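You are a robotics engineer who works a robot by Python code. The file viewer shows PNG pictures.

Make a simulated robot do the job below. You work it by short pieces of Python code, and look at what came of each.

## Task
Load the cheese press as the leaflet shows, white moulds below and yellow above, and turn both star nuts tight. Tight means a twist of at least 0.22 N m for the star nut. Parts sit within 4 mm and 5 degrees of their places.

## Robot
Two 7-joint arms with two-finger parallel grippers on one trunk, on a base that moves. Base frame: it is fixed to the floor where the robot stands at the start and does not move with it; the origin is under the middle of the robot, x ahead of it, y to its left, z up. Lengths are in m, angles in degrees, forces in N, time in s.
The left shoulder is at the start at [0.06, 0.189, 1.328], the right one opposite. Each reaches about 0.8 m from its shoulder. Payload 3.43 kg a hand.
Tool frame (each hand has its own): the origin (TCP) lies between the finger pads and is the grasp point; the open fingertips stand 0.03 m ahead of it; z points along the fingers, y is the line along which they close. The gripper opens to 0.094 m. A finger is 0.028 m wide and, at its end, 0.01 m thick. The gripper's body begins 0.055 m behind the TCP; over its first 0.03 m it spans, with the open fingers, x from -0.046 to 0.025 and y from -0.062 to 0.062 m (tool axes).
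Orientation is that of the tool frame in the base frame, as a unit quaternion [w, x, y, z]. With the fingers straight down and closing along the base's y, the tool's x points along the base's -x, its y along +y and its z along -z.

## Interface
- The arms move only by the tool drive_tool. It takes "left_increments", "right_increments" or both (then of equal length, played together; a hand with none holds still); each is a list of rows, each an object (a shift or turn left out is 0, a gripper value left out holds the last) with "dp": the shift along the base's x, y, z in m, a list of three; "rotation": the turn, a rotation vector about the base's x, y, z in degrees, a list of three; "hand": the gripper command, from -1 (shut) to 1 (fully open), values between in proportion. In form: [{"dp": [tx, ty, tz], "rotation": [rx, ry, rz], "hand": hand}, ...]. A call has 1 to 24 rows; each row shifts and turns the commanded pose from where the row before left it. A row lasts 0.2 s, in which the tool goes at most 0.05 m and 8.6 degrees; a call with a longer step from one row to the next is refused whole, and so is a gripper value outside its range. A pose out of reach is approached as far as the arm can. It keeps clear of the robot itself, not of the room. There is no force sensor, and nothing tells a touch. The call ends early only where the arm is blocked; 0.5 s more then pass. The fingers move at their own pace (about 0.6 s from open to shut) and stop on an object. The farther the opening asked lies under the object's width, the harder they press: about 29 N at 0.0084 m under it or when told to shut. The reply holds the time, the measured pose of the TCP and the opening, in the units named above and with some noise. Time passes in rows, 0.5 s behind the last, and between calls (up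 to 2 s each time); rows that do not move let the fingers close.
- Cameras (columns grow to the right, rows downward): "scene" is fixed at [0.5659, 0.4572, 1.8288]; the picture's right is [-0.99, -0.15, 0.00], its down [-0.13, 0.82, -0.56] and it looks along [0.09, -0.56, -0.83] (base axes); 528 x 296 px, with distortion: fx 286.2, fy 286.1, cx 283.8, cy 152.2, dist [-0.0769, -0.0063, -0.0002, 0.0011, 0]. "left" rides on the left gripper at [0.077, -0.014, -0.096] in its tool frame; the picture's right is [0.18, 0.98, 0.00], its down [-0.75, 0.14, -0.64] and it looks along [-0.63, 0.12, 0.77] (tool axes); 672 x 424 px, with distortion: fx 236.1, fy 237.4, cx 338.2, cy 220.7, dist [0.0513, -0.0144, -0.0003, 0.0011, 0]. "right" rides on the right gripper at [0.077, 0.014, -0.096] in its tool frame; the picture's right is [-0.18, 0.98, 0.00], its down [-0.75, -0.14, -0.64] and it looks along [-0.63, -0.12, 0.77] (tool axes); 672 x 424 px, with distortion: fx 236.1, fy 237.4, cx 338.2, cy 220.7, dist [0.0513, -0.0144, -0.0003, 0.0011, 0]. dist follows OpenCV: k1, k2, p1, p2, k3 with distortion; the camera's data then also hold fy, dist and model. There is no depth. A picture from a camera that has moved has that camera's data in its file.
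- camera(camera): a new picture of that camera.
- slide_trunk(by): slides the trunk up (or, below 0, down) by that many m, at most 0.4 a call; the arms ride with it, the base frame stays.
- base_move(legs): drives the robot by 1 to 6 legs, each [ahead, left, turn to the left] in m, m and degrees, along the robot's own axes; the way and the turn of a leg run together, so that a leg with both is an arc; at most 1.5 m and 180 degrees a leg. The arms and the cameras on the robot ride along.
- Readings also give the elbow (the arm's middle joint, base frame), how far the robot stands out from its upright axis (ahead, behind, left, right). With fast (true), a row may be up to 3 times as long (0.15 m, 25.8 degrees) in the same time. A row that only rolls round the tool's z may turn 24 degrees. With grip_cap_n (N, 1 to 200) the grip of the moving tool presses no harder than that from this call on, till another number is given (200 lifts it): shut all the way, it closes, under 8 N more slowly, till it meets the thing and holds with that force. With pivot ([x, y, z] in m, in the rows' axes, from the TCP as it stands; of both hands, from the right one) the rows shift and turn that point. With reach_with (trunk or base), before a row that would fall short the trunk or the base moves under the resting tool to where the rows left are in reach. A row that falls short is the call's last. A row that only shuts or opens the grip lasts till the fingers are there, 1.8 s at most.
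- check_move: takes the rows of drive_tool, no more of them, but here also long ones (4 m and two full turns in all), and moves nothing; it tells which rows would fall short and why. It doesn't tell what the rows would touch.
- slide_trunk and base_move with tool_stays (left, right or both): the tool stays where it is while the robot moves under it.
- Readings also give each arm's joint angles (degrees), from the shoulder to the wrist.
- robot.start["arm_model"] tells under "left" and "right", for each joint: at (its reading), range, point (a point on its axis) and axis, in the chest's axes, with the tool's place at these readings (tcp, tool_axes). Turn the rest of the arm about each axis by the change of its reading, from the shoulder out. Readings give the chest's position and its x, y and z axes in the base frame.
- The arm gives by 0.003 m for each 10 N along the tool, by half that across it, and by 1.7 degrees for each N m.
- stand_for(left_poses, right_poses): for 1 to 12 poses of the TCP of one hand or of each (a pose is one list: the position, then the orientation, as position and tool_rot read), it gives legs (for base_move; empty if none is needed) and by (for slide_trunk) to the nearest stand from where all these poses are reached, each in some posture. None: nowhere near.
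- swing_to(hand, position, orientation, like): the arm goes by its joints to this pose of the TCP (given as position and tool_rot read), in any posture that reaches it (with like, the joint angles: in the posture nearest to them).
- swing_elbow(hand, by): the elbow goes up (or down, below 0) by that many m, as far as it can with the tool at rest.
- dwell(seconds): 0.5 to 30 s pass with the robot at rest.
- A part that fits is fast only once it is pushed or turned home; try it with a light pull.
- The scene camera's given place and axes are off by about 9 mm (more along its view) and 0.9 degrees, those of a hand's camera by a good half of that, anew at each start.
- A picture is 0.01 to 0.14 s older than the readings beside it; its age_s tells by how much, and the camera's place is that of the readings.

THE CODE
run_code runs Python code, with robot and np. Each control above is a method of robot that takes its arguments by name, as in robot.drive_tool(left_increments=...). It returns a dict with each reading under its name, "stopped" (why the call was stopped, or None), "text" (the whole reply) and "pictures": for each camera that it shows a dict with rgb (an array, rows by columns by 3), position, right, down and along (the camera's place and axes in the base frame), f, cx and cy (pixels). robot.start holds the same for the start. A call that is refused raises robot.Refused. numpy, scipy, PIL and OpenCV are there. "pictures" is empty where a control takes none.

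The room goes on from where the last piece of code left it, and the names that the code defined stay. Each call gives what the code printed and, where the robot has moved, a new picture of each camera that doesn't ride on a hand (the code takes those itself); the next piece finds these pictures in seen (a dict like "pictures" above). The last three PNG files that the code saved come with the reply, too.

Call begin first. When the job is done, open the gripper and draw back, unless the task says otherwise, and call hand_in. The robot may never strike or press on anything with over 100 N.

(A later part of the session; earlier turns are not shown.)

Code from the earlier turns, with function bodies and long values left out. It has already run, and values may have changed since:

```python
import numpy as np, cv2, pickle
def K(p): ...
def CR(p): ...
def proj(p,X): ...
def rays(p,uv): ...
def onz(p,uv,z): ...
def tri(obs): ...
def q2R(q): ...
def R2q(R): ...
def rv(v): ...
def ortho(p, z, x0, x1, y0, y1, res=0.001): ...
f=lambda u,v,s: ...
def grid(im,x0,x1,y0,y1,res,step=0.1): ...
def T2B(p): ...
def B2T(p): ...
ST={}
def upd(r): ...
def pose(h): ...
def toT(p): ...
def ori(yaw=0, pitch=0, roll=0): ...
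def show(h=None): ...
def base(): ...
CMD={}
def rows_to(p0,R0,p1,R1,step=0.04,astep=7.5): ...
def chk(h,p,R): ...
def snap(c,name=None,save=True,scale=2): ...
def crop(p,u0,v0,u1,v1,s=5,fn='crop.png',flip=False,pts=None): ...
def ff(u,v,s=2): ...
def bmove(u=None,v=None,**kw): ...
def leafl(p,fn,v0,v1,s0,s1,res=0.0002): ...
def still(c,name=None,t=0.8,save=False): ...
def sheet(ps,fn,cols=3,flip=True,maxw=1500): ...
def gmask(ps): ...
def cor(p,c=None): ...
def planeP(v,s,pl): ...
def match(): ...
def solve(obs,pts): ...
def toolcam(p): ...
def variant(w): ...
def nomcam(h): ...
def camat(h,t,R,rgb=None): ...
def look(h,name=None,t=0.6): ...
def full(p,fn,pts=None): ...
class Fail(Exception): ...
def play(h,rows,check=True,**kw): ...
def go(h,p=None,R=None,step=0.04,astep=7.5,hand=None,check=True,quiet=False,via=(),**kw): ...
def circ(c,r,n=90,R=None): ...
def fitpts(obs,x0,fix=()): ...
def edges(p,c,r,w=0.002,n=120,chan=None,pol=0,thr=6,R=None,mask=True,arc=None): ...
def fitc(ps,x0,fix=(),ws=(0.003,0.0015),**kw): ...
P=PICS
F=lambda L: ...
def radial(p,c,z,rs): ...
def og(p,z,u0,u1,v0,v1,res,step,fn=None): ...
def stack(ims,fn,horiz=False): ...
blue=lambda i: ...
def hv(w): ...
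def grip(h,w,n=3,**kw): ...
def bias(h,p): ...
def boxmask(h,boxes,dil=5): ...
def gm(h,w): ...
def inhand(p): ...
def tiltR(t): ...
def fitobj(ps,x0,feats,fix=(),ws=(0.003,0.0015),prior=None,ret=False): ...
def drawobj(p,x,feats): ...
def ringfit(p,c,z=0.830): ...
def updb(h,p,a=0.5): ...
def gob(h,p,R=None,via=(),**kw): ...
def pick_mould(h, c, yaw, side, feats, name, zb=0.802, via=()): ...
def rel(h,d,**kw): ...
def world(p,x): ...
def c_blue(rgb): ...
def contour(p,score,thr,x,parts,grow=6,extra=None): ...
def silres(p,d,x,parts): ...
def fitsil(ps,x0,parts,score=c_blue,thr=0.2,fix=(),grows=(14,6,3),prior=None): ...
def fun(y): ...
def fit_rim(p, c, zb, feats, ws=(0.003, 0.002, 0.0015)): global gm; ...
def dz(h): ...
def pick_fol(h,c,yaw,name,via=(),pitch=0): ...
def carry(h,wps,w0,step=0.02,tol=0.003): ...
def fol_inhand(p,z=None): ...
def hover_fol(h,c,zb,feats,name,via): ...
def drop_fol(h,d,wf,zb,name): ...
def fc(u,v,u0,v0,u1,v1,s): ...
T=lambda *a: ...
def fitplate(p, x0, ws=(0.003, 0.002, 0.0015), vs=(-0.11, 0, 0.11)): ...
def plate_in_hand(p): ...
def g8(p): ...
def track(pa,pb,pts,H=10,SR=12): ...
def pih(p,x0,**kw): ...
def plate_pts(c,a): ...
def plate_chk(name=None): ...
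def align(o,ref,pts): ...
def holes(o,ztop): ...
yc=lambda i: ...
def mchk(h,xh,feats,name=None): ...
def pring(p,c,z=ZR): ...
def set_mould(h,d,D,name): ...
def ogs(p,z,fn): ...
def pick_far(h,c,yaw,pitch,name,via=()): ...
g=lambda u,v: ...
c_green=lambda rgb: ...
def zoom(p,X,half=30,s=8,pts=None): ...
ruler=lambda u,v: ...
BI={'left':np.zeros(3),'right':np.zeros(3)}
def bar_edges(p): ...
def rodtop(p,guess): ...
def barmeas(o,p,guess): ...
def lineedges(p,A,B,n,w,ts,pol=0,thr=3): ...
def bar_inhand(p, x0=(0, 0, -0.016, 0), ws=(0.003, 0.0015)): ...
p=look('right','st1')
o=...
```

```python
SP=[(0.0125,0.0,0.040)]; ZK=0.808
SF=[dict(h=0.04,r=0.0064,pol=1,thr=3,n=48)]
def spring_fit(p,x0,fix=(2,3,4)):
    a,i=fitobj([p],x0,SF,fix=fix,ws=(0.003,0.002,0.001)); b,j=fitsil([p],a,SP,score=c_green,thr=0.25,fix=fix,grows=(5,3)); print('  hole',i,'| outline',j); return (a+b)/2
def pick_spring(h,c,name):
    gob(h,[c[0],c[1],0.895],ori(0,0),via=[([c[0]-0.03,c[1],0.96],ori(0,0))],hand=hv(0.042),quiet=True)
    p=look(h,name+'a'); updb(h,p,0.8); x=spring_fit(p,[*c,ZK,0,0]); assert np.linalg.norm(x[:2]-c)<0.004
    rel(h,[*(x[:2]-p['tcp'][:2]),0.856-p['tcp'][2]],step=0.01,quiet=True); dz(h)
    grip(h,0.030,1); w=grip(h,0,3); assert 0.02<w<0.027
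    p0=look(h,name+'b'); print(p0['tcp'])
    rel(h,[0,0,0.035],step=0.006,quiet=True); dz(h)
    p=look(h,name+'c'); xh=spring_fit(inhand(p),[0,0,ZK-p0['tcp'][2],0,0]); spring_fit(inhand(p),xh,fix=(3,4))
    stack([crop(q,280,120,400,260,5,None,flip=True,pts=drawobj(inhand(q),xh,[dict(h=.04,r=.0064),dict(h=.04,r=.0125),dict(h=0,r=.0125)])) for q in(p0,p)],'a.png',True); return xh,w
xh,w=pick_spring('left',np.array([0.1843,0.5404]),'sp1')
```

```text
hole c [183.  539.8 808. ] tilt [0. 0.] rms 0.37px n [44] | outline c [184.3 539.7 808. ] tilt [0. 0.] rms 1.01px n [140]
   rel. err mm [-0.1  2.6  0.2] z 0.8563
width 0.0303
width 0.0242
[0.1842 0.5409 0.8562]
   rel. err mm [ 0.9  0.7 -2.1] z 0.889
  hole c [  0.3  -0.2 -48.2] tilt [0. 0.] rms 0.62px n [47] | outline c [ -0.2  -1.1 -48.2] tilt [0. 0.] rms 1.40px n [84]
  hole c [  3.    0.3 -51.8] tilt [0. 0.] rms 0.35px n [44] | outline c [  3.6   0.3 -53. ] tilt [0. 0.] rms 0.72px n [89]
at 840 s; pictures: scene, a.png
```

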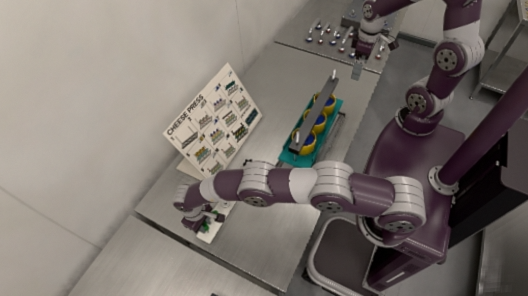

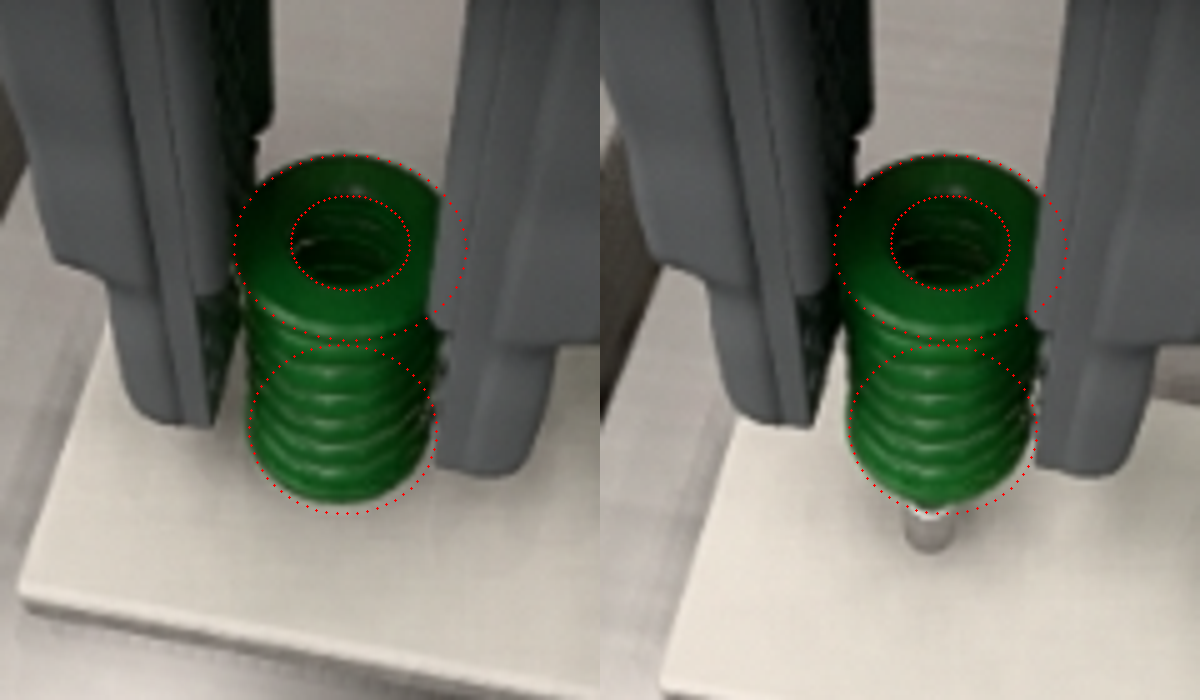

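```python
RODL=np.array([-0.0025,0.1807,1.087]); RODR=np.array([-0.0033,-0.179,1.087])
carry('left',[([0.16,0.53,0.93],None),([0.07,0.40,1.05],None),([0.01,0.28,1.18],None),([-0.0033,0.1807,1.18],None)],w,step=0.02,tol=0.002)
def rodfit(p,rod):
    x,i=fitobj([p],[*rod,0,0],[dict(h=0,r=0.0043,pol=0,thr=5,n=48)],fix=(2,3,4),ws=(0.002,0.0012)); return x,i
def rodview(p,rod,fn='a.png',extra=()):
    u,v=np.round(proj(p,rod)[0]).astype(int)
    pts=[circ(rod,0.005,16)]+[[[rod[0]+a*p['R'][0,1],rod[1]+a*p['R'][1,1],z] for a in(-.005,.005) for z in np.arange(1.03,1.087,0.008)]]+list(extra)
    return crop(p,u-35,v-45,u+35,v+75,8,fn,flip=True,pts=proj(p,np.vstack(pts)))
p=look('left','sp1d'); updb('left',p,0.8); print(p['tcp'],bias('left',p)); spring_fit(inhand(p),xh); print(rodfit(p,RODL)[1]); _=rodview(p,RODL)
```

```text
carried, width 0.0242
[-0.0017  0.1803  1.1791] (array([ 0.0007,  0.0001, -0.0012]), array([-0.0507,  0.1174, -0.2065]))
  hole c [  0.4  -0.2 -48.2] tilt [0. 0.] rms 0.62px n [41] | outline c [  1.4  -0.2 -48.2] tilt [0. 0.] rms 1.55px n [76]
c [  -0.6  181.1 1087. ] tilt [0. 0.] rms 0.51px n [43]
at 849 s; pictures: scene, a.png
```

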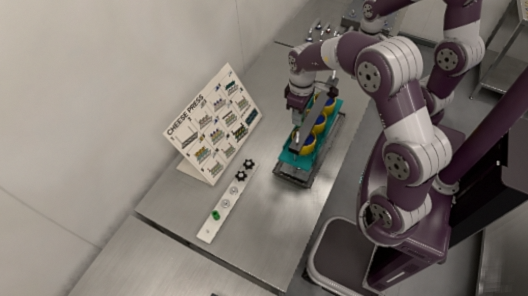

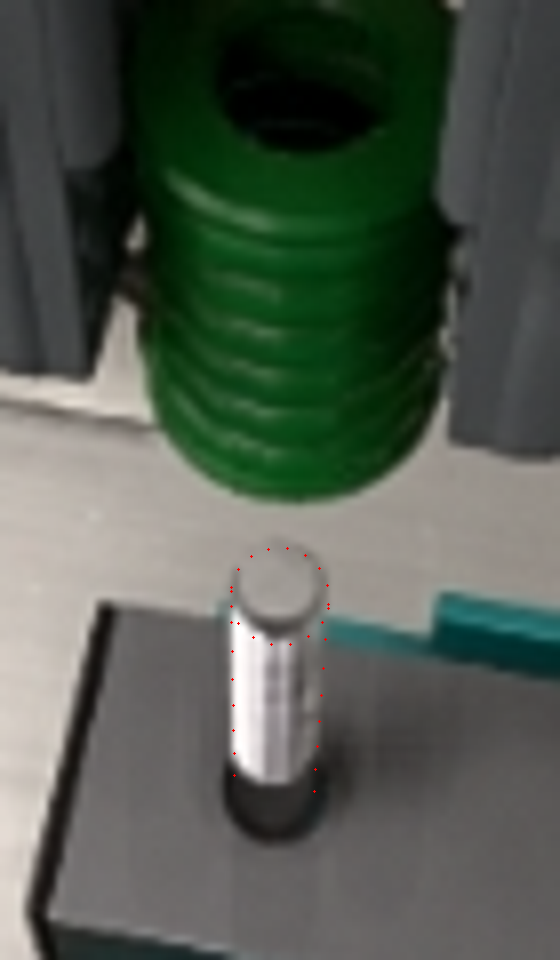

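```python
ZBAR=1.0225
def thread_on(h,d,zbot,zend,name,wopen):
    # zbot: height of the part's underside now
    rel(h,[d[0],d[1],0],quiet=True); rel(h,[0,0,-(zbot-1.091)],step=0.008,quiet=True)
    p0=look(h,name+'e'); updb(h,p0,0.8)
    rel(h,[0,0,-0.010],step=0.002,quiet=True); p1=look(h,name+'f'); e=(p1['tcp']-CMD[h][0]-BI[h]); print('entering',np.round(e*1000,1))
    ims=[crop(q,295,110,390,250,5,None,flip=True) for q in(p0,p1)]
    if e[2]>0.0025: stack(ims,'a.png',True); raise Fail('did not enter')
    rel(h,[0,0,-(1.081-zend)],step=0.005,quiet=True); p2=look(h,name+'g'); e=(p2['tcp']-CMD[h][0]-BI[h]); print('end',np.round(e*1000,1),p2['tcp'])
    ims.append(crop(p2,295,110,390,250,5,None,flip=True)); stack(ims,'a.png',True)
    if e[2]>0.005: raise Fail('held up')
    grip(h,wopen,2); rel(h,[0,0,1.15-p2['tcp'][2]],step=0.015,quiet=True)
    p=look(h,name+'h'); crop(p,270,90,420,230,6,'b.png',flip=True); return p
p=thread_on('left',[0.0002,0.0008],p['tcp'][2]-0.0482,ZBAR+0.0003,'sp1',0.045)
```

```text
entering [-0.1 -0.7  1.5]
end [ 0.3 -0.7  1.7] [-0.0014  0.1801  1.072 ]
width 0.045
at 860 s; pictures: scene, a.png, b.png
```

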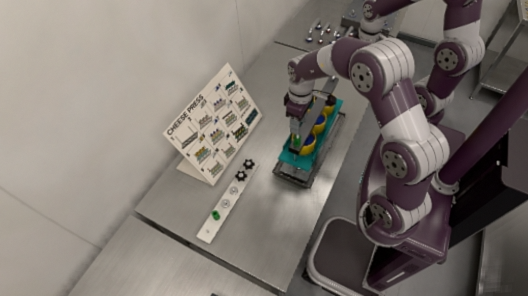

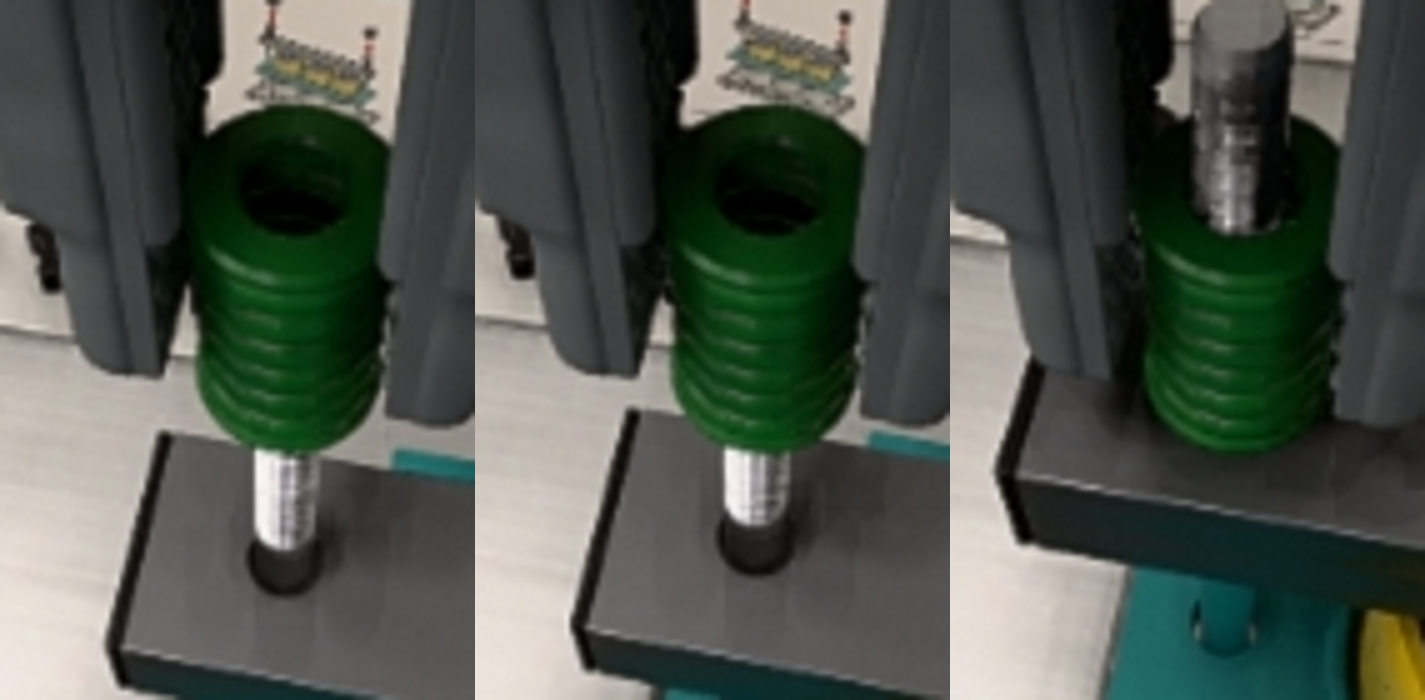

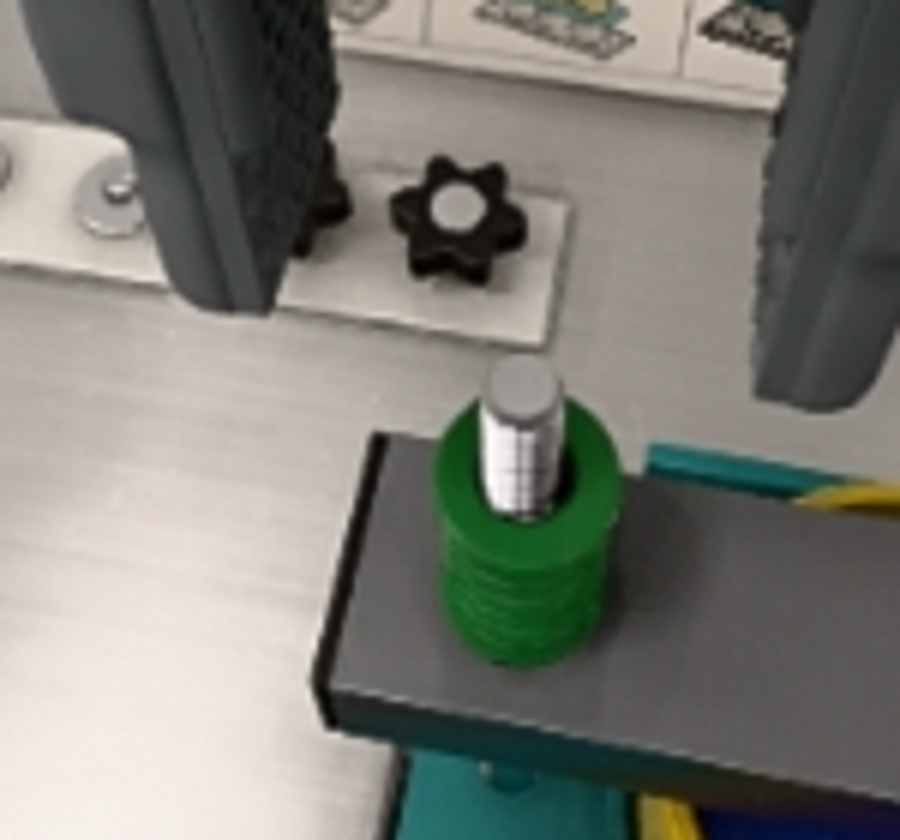

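```python
go('left',[0.06,0.36,1.13],via=[([0.01,0.27,1.16],None)],quiet=True)
xh,w=pick_spring('left',np.array([0.1841,0.478]),'sp2')
carry('left',[([0.16,0.47,0.93],None),([0.07,0.40,1.05],None),([0.01,0.28,1.18],None),([-0.003,0.125,1.18],None)],w,step=0.02,tol=0.002)
def shift_base(v):
    bmove(-0.40,v); BI['left']=np.zeros(3); BI['right']=np.zeros(3)
shift_base(-0.10); show()
carry('left',[([-0.0033,-0.179,1.18],ori(0,0))],w,step=0.02,tol=0.002)
p=look('left','sp2d'); updb('left',p,0.8); print(p['tcp'],bias('left',p)); spring_fit(inhand(p),xh); print(rodfit(p,RODR)[1]); _=rodview(p,RODR,'b.png')
```

```text
hole c [184.7 478.4 808. ] tilt [0. 0.] rms 0.40px n [47] | outline c [185.7 478.5 808. ] tilt [0. 0.] rms 0.92px n [140]
   rel. err mm [ 0.5 -1.2 -0.1] z 0.8558
width 0.0301
width 0.0241
[0.1857 0.4759 0.856 ]
   rel. err mm [ 0.6  0.2 -1.6] z 0.8893
  hole c [ -1.9  -0.3 -48. ] tilt [0. 0.] rms 0.56px n [45] | outline c [ -2.4  -1.  -48. ] tilt [0. 0.] rms 1.47px n [83]
  hole c [  0.8   0.2 -51.6] tilt [0. 0.] rms 0.39px n [44] | outline c [  1.5   0.3 -52.8] tilt [0. 0.] rms 0.58px n [87]
left [0.0692 0.3992 1.047 ] yaw/pitch/roll [-0.3 -0.   0.1] w 0.0241 j [ 2 24 33 88  0 34 -2] t 874.8
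   err mm [-0.4 -0.3 -4.6] deg 0.3
left [-0.0034  0.1215  1.1764] yaw/pitch/roll [-0.2 -0.   0.2] w 0.0241 j [-38  18  22  85   0  56  39] t 879.9
   err mm [-0.  -3.  -5.2] deg 0.3
carried, width 0.0241
base [-0.3939 -0.1006 -0.9   ]
left [-0.0082 -0.1775  1.1767] yaw/pitch/roll [-0.  -0.   0.2] w 0.0241 j [-38  18  21  84   0  56  39] t 882.4
right [-0.1068 -0.4232  1.1908] yaw/pitch/roll [ 0.4 -0.1  0.3] w 0.0942 j [ 29  -4  16 124   0  45 -31] t 882.4
carried, width 0.0241
[-0.0044 -0.1773  1.1812] (array([-0.0011,  0.0017,  0.0012]), array([ 0.1753,  0.0573, -0.0664]))
  hole c [ -1.8  -0.2 -48. ] tilt [0. 0.] rms 0.54px n [44] | outline c [ -1.6   2.4 -48. ] tilt [0. 0.] rms 1.32px n [98]
c [  -3.7 -178.4 1087. ] tilt [0. 0.] rms 0.62px n [46]
at 884 s; pictures: scene, a.png, b.png
```

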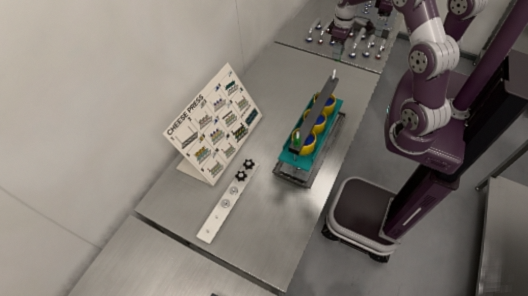

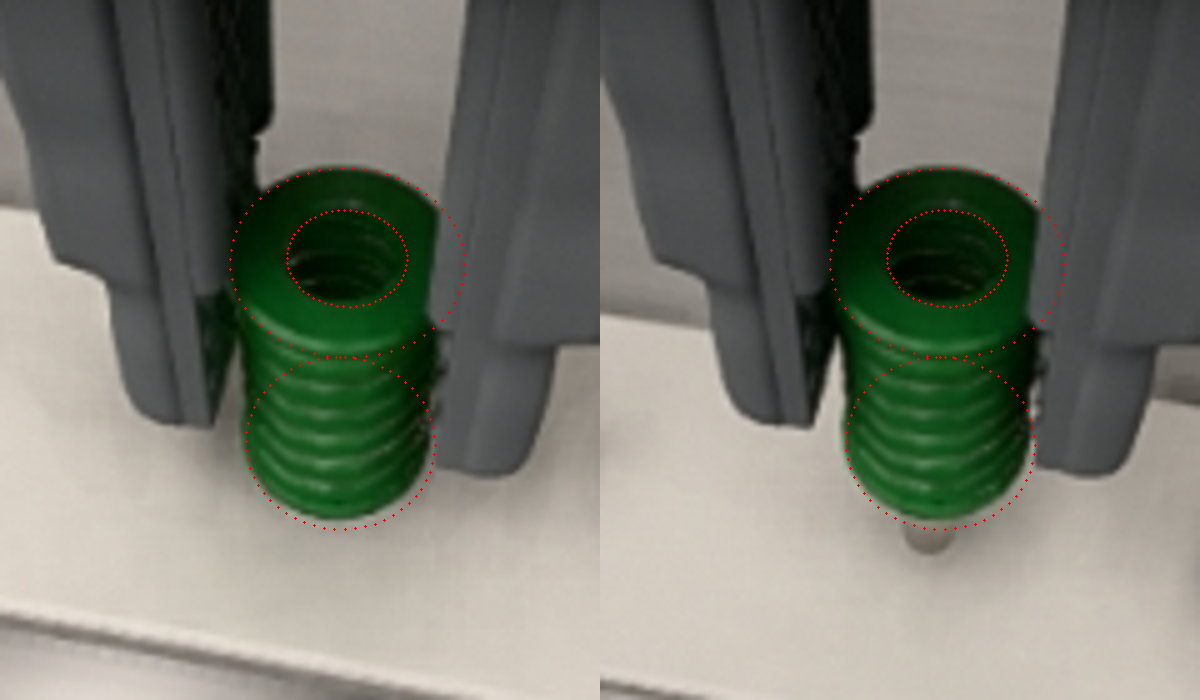

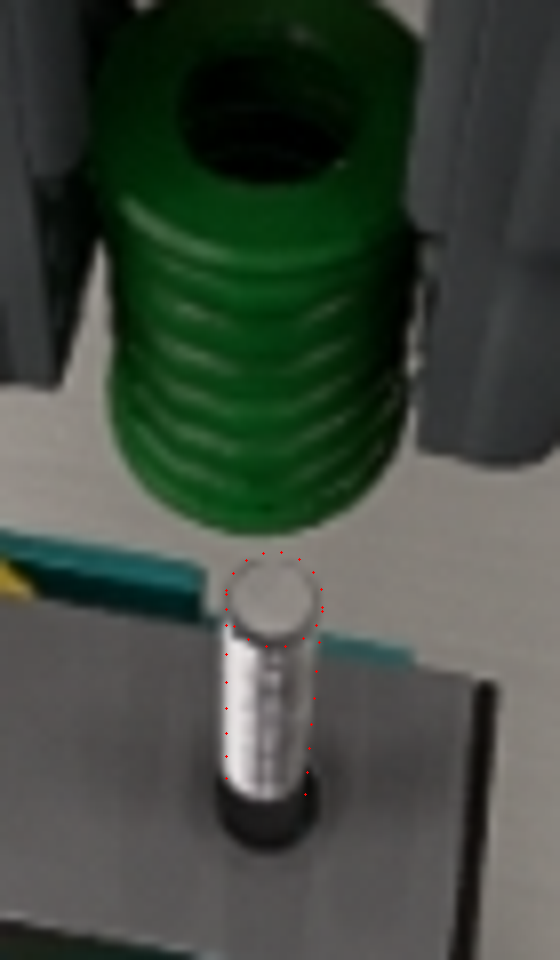

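```python
import inspect
show()
p=P['sp2d']
p=thread_on('left',[0.0021,-0.0010],p['tcp'][2]-0.048,ZBAR+0.0003,'sp2',0.045)
show()
```

```text
left [-0.0037 -0.1776  1.1803] yaw/pitch/roll [-0.  -0.   0.1] w 0.0241 j [-38  21  17  86   0  56  39] t 883.9
right [-0.1064 -0.4226  1.1925] yaw/pitch/roll [ 0.4 -0.   0.2] w 0.0942 j [ 29  -5  17 123   0  45 -30] t 883.9
entering [-0.2 -1.   0.8]
end [-0.5 -1.3  0.8] [-0.0026 -0.1799  1.0716]
width 0.045
left [-0.0012 -0.1793  1.1495] yaw/pitch/roll [ 0.1  0.1 -0.1] w 0.045 j [-38  24  18  88   0  51  39] t 895.6
right [-0.1065 -0.4226  1.1925] yaw/pitch/roll [0.4 0.1 0.2] w 0.0942 j [ 29  -6  18 122   0  45 -30] t 895.6
at 896 s; pictures: scene, a.png, b.png
```

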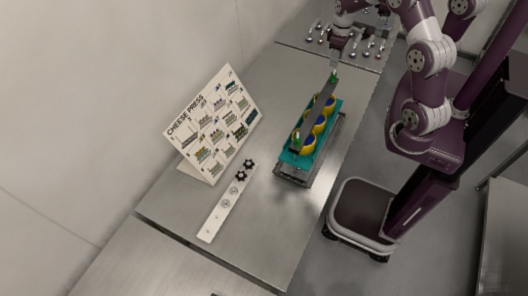

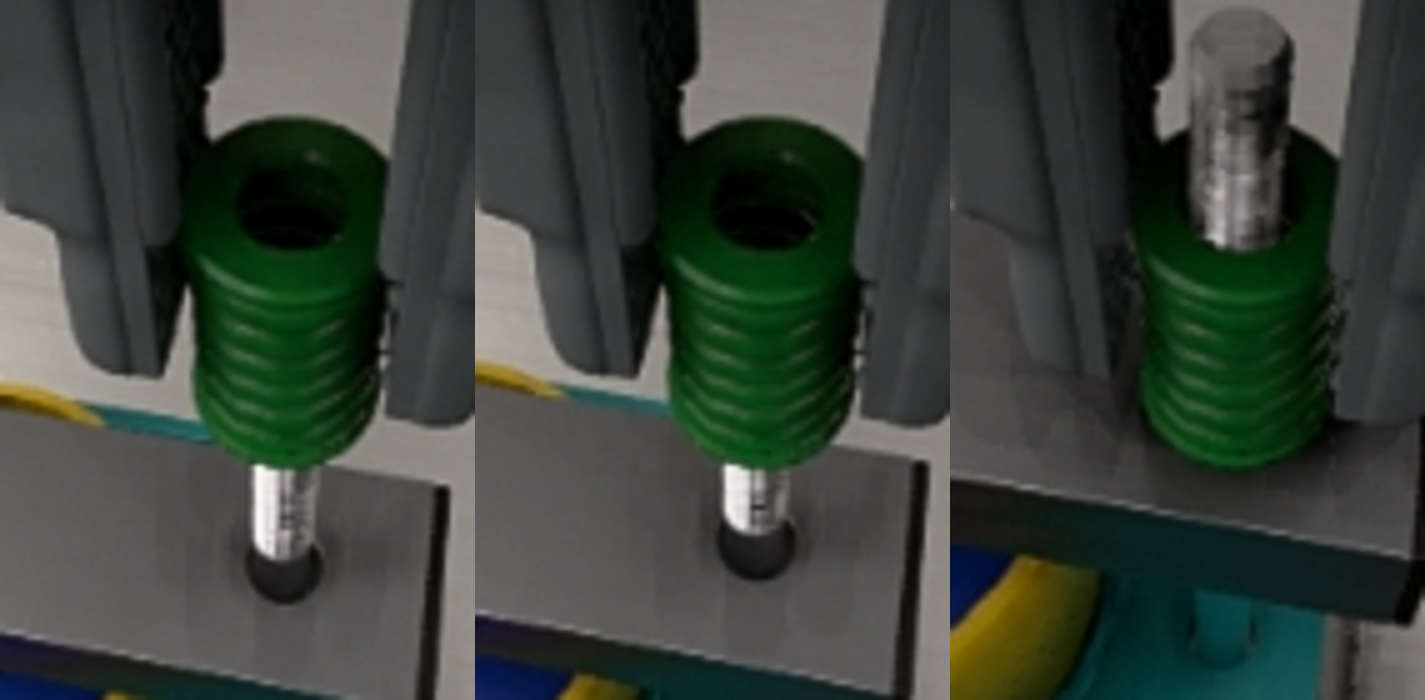

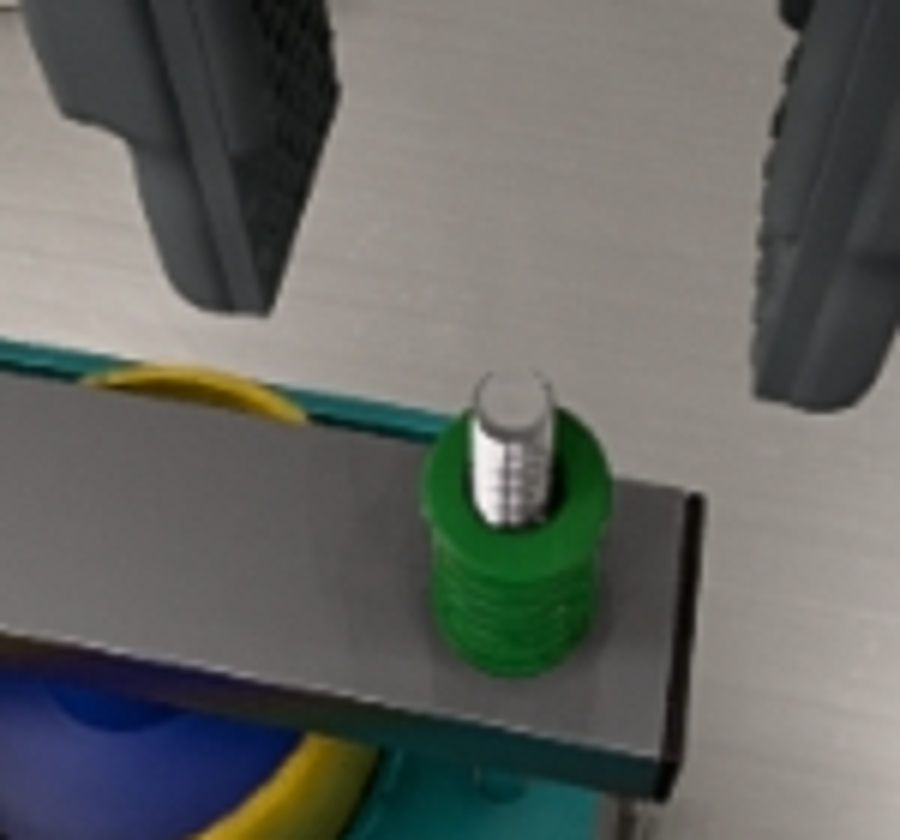

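```python
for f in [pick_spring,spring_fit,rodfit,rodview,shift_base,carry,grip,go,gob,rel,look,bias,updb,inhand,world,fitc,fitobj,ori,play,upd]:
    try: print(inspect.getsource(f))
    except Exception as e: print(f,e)
print(base())
```

```text
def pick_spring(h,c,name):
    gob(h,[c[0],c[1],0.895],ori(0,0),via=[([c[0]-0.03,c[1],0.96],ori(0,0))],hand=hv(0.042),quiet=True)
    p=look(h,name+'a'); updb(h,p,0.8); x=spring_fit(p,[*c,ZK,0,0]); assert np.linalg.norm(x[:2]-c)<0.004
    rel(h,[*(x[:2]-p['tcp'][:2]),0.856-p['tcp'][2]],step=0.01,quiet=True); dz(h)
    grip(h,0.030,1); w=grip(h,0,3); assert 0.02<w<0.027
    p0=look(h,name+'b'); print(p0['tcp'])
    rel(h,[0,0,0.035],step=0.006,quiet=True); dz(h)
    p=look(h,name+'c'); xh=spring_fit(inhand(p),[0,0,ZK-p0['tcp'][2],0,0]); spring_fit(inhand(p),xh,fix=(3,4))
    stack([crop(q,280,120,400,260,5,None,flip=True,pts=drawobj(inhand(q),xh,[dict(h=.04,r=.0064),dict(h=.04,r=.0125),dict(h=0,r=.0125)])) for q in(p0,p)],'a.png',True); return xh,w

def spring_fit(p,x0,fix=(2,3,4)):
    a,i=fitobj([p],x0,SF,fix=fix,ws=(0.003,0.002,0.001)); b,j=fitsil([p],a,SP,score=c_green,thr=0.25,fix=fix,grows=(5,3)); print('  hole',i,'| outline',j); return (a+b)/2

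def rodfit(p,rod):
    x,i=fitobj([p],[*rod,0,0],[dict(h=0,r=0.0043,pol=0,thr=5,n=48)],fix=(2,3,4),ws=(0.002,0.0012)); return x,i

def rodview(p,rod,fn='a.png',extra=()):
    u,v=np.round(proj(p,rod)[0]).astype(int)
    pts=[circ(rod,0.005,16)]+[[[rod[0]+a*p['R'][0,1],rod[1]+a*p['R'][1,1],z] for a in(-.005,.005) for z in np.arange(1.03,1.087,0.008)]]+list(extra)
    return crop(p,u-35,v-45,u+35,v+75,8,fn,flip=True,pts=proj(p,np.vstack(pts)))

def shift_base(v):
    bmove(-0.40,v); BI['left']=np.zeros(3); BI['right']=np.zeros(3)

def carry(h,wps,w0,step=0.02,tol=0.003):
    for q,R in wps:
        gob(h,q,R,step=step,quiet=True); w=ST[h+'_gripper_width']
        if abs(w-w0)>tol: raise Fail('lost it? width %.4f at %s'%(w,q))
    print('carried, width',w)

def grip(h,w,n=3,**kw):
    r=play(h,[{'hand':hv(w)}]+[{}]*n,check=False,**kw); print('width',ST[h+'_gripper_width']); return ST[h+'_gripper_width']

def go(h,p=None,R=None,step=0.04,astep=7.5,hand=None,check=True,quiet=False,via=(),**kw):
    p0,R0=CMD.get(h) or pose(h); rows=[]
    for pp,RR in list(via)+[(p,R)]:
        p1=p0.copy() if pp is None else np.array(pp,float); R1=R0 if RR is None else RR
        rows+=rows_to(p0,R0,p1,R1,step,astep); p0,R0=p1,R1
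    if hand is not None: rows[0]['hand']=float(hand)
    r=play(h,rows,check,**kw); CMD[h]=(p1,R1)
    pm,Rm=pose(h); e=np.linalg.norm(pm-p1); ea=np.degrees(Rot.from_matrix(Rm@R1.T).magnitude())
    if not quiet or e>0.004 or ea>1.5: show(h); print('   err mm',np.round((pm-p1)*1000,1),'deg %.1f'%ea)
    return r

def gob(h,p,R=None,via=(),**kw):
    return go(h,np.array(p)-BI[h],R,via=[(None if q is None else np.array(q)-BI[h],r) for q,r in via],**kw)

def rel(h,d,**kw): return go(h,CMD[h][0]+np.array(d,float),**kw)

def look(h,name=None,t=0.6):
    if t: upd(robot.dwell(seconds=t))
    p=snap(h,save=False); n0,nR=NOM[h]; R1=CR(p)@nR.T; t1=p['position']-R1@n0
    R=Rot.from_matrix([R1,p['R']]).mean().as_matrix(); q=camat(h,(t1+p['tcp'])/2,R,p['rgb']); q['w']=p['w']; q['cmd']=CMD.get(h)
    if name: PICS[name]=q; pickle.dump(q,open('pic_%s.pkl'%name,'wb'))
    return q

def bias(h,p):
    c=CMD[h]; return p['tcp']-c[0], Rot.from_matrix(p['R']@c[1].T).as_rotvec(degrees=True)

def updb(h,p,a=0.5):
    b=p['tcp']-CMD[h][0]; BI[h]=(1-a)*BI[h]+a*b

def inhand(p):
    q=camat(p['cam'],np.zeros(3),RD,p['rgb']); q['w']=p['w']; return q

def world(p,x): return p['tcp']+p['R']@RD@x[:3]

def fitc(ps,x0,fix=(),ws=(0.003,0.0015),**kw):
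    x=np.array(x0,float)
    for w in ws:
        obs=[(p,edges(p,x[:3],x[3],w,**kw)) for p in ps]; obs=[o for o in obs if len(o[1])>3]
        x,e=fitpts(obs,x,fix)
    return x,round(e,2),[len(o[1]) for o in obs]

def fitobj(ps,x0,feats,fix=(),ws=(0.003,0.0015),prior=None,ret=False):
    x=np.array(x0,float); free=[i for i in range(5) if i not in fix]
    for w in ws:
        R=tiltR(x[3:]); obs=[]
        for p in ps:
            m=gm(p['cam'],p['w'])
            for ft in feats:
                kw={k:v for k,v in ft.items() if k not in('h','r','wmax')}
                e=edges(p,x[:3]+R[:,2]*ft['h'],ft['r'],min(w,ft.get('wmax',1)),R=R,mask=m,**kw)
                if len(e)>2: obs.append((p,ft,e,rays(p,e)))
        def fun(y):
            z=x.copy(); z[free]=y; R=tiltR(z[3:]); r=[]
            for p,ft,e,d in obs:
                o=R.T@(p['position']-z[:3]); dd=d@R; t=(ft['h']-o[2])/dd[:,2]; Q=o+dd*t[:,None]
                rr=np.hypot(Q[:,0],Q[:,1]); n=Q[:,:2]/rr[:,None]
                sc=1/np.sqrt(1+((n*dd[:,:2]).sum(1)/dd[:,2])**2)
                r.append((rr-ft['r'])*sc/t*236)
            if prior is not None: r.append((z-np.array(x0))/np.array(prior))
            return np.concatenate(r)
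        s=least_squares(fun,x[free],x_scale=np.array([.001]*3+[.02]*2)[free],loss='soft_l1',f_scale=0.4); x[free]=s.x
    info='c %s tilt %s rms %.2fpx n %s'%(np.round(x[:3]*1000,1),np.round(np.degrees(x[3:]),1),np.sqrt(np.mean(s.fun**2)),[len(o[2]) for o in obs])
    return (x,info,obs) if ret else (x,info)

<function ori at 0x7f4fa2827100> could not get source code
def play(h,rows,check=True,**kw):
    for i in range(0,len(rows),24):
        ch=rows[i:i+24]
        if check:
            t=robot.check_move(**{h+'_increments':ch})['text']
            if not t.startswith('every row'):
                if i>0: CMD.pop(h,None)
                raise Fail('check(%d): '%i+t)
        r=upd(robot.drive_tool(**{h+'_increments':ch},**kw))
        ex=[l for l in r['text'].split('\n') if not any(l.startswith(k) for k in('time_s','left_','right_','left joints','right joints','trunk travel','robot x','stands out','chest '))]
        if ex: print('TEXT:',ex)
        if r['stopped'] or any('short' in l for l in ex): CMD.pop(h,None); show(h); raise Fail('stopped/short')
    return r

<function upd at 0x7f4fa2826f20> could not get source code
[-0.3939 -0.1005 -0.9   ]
at 896 s; pictures: none, as the robot has not moved
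```

```python
rel('left',[0,0,0.02],quiet=True)
shift_base(0.20); show(); print(base())
WA=np.array([0.1838,0.4163]); WB=np.array([0.1836,0.3545])
gob('left',[WA[0],WA[1],0.885],ori(0,0),via=[([0.01,0.28,1.17],ori(0,0)),([0.07,0.40,1.05],ori(0,0)),([WA[0]-0.03,WA[1],0.95],ori(0,0))],hand=hv(0.048))
p=look('left','w1a'); updb('left',p,0.8)
WF=[dict(h=0.008,r=0.017,pol=0,thr=5,n=64),dict(h=0.008,r=0.0065,pol=0,thr=5,n=32)]
x,i=fitobj([p],[*WA,ZK,0,0],WF,fix=(2,3,4),ws=(0.002,0.0012)); print(i)
crop(p,230,60,450,260,6,'a.png',flip=True,pts=drawobj(p,x,WF))
```

```text
base [-0.4101  0.1966 -1.2   ]
left [-0.0074  0.1152  1.1688] yaw/pitch/roll [-0.   0.1 -0.2] w 0.045 j [-38  23  16  87   0  54  39] t 898.7
right [-0.1142 -0.1256  1.1912] yaw/pitch/roll [0.4 0.1 0.2] w 0.0942 j [ 29  -6  18 122   0  45 -30] t 898.7
[-0.4101  0.1966 -1.2   ]
left [0.1839 0.4165 0.8867] yaw/pitch/roll [-0.   0.  -0.2] w 0.048 j [ 4 76 13 47  0 44 -4] t 902.9
   err mm [0.1 0.2 1.7] deg 0.2
c [183.6 416.4 808. ] tilt [0. 0.] rms 0.72px n [55, 32]
at 904 s; pictures: scene, a.png
```

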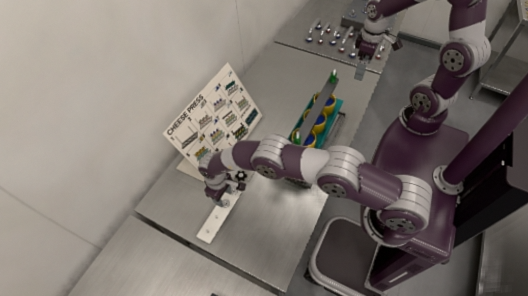

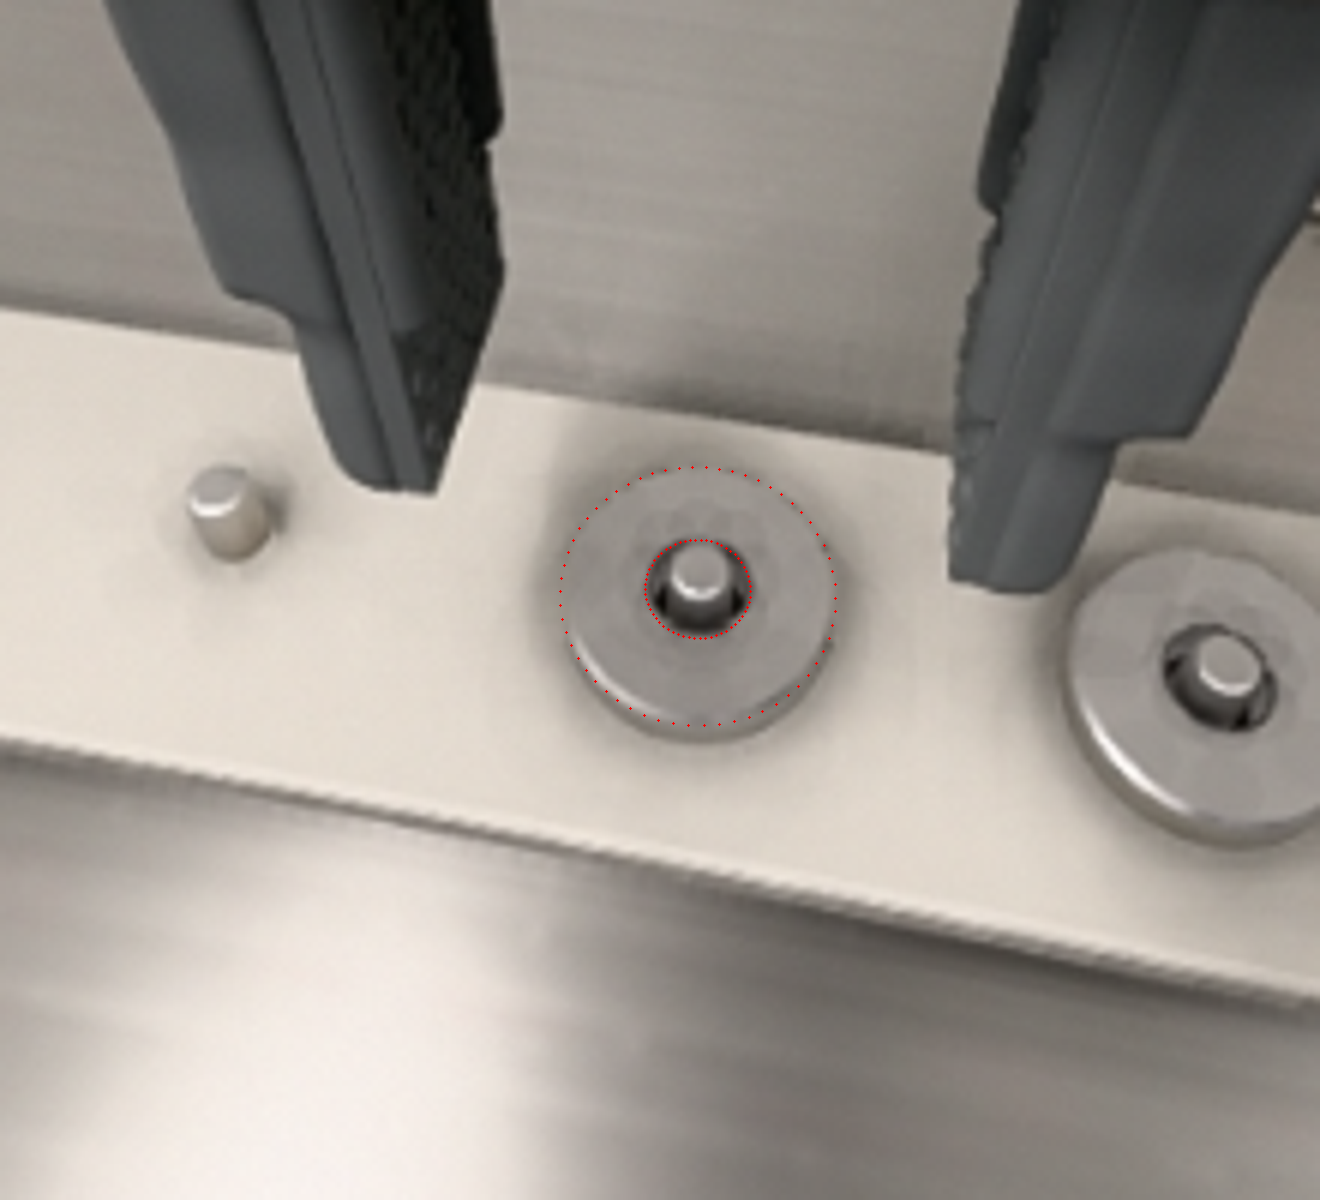

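```python
def pick_washer(h,x,p,name):
    rel(h,[*(x[:2]-p['tcp'][:2]),0.848-p['tcp'][2]],step=0.01,quiet=True)
    q=look(h,name+'b'); updb(h,q,0.8); x2,i=fitobj([q],x,WF,fix=(2,3,4),ws=(0.002,0.0012)); print(i,q['tcp'])
    rel(h,[*(x2[:2]-q['tcp'][:2]),0.8390-q['tcp'][2]],step=0.003,quiet=True); dz(h)
    grip(h,0.039,1); w=grip(h,0,3); assert 0.029<w<0.036
    p0=look(h,name+'c'); print(p0['tcp'])
    rel(h,[0,0,0.030],step=0.005,quiet=True); dz(h)
    p1=look(h,name+'d'); x0=[0,0,ZK-p0['tcp'][2],0,0]
    xa,i=fitobj([inhand(p0)],x0,WF,fix=(2,3,4),ws=(0.002,0.0012)); print(i)
    xh,i=fitobj([inhand(p1)],x0,WF,fix=(2,3,4),ws=(0.002,0.0012)); print(i,p1['w'])
    stack([crop(q,280,130,400,250,6,None,flip=True,pts=drawobj(inhand(q),xh,WF)) for q in(p0,p1)],'a.png',True); return xh,w
xh,w=pick_washer('left',x,p,'w1')
```

```text
c [184.5 415.6 808. ] tilt [0. 0.] rms 0.58px n [53, 32] [0.1843 0.4155 0.848 ]
   rel. err mm [ 0.2  1.8 -1.5] z 0.8375
width 0.0386
width 0.0327
[0.184  0.4167 0.8382]
   rel. err mm [-0.2  0.5 -0.5] z 0.8685
c [ -0.2  -0.  -30.2] tilt [0. 0.] rms 0.89px n [37, 32]
c [ -0.2  -0.2 -30.2] tilt [0. 0.] rms 0.91px n [36, 26] 0.0327
at 912 s; pictures: scene, a.png
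```

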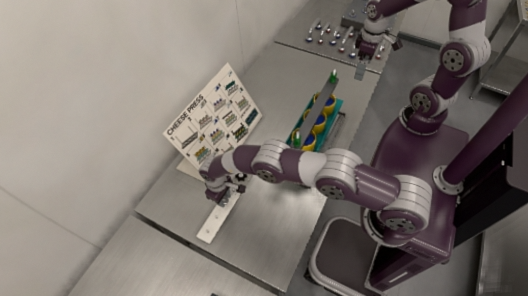

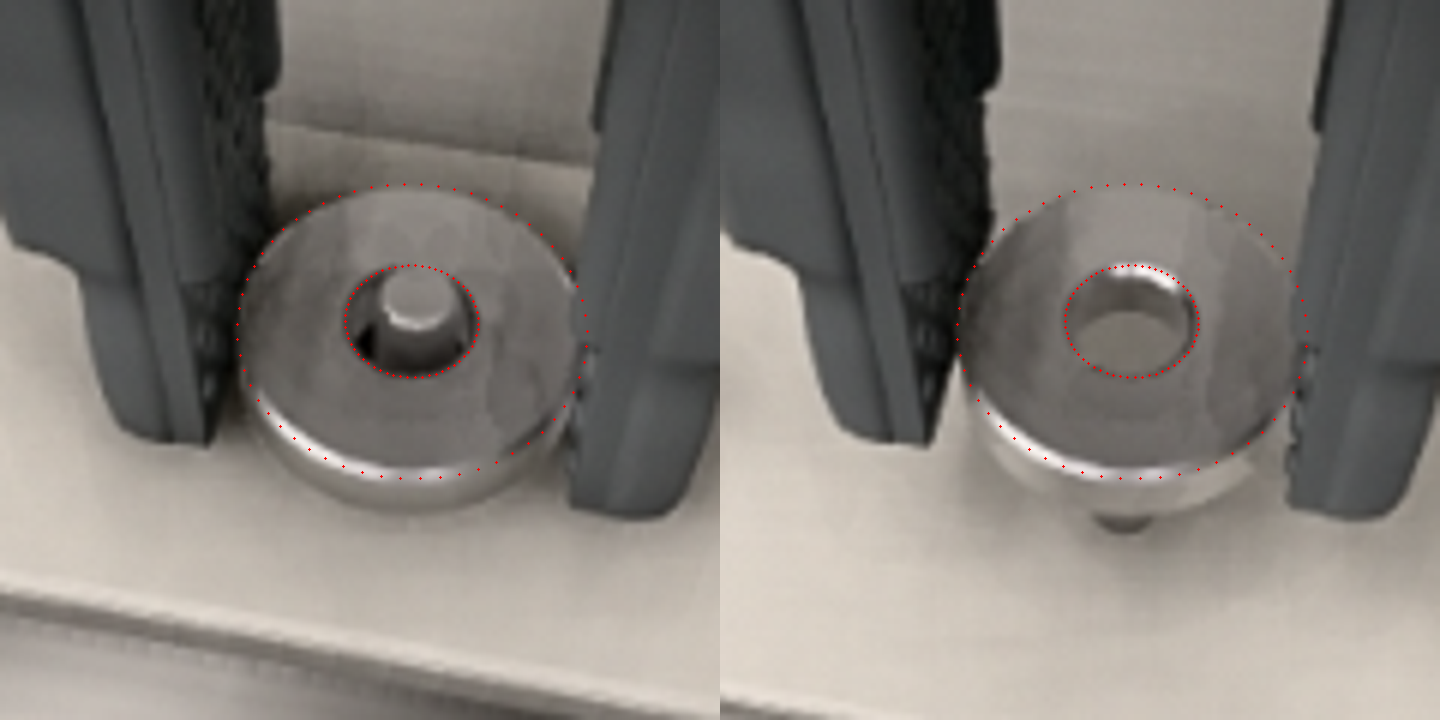

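```python
carry('left',[([0.15,0.416,0.95],ori(0,0)),([0.07,0.40,1.05],ori(0,0)),([0.01,0.28,1.17],ori(0,0)),([RODL[0],RODL[1],1.168],ori(0,0))],w)
p=look('left','w1e'); updb('left',p,0.8); show('left')
xh2,i=fitobj([inhand(p)],xh,WF,fix=(2,3,4),ws=(0.002,0.0012)); print('washer',i)
xr,i=rodfit(p,RODL); print('rod',i); print('tcp',p['tcp'],'washer world',world(p,xh2))
stack([rodview(p,xr[:3],None),crop(p,280,130,400,250,8,None,flip=True,pts=drawobj(inhand(p),xh2,WF))],'a.png',True)
```

```text
carried, width 0.0329
left [-0.003   0.1817  1.1686] yaw/pitch/roll [-0.  -0.1 -0.1] w 0.0329 j [-30  15  21  94   0  50  30] t 920.6
washer c [ -0.9  -0.2 -30.2] tilt [0. 0.] rms 0.78px n [34, 24]
rod c [  -1.1  181.3 1087. ] tilt [0. 0.] rms 0.76px n [39]
tcp [-0.0036  0.1813  1.1688] washer world [-0.0045  0.181   1.1386]
at 921 s; pictures: scene, a.png
```

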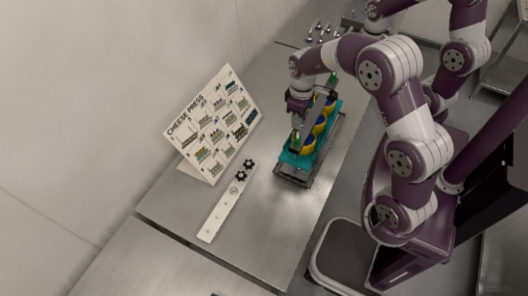

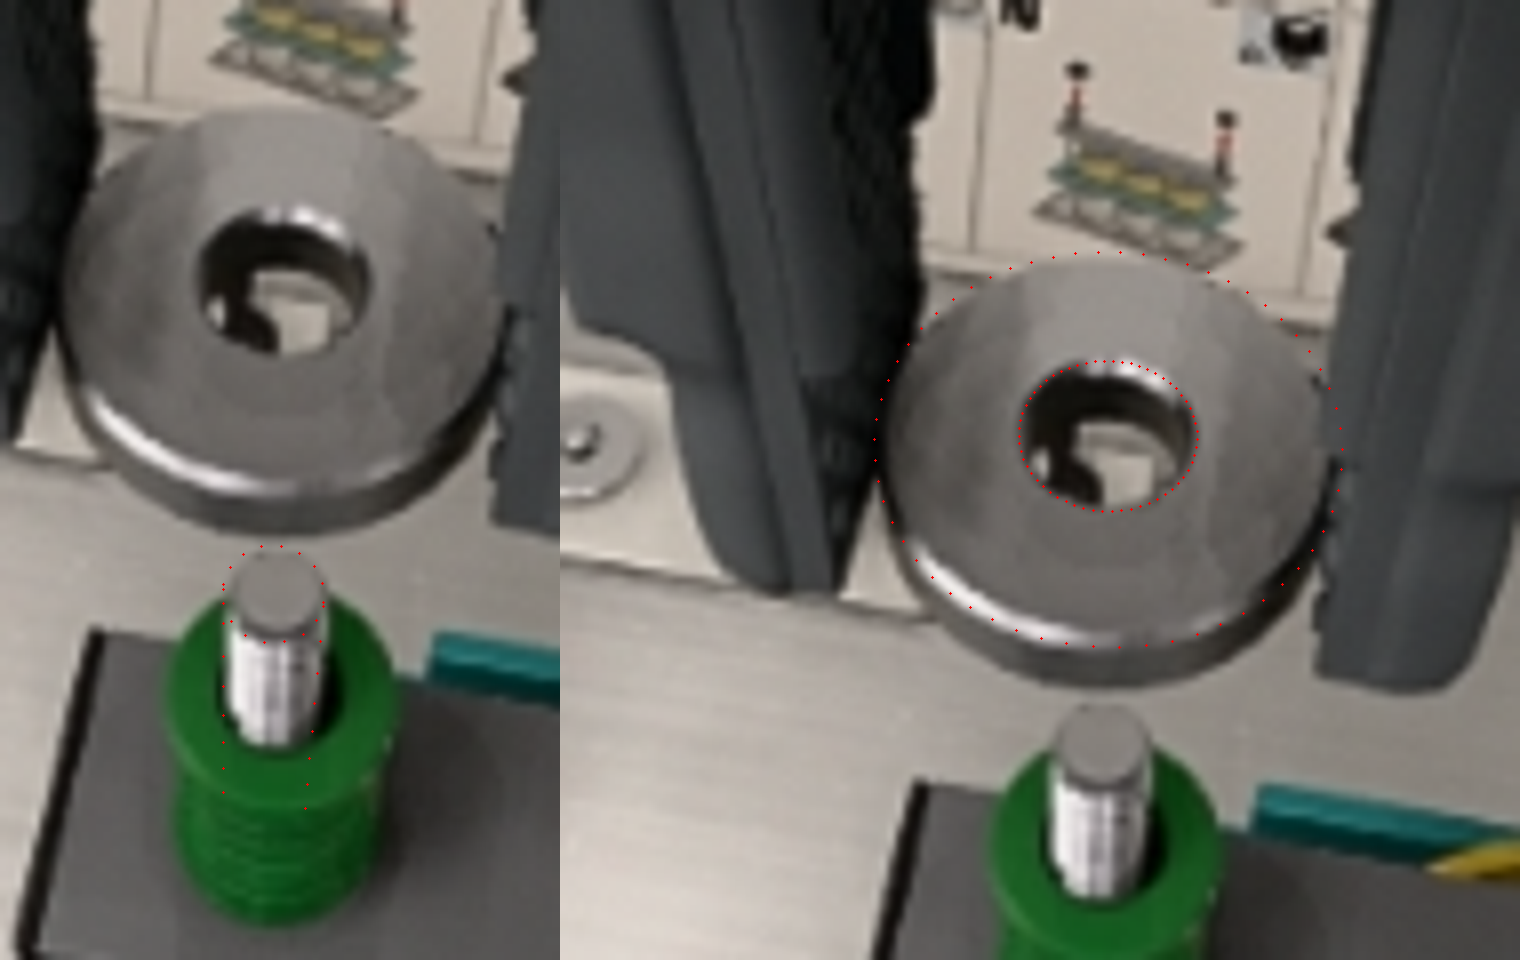

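```python
p=thread_on('left',[0.0028,0.0],p['tcp'][2]-0.0302,ZBAR+0.040+0.0005,'w1x',0.05)
show('left')
```

```text
entering [-1.6 -0.   0.7]
end [-0.4 -0.2  2.7] [0.0001 0.1813 1.0946]
width 0.0497
left [0.0002 0.1812 1.1475] yaw/pitch/roll [-0.2  0.  -0.1] w 0.0497 j [-30  17  22  93   0  47  30] t 929.9
at 930 s; pictures: scene, a.png, b.png
```

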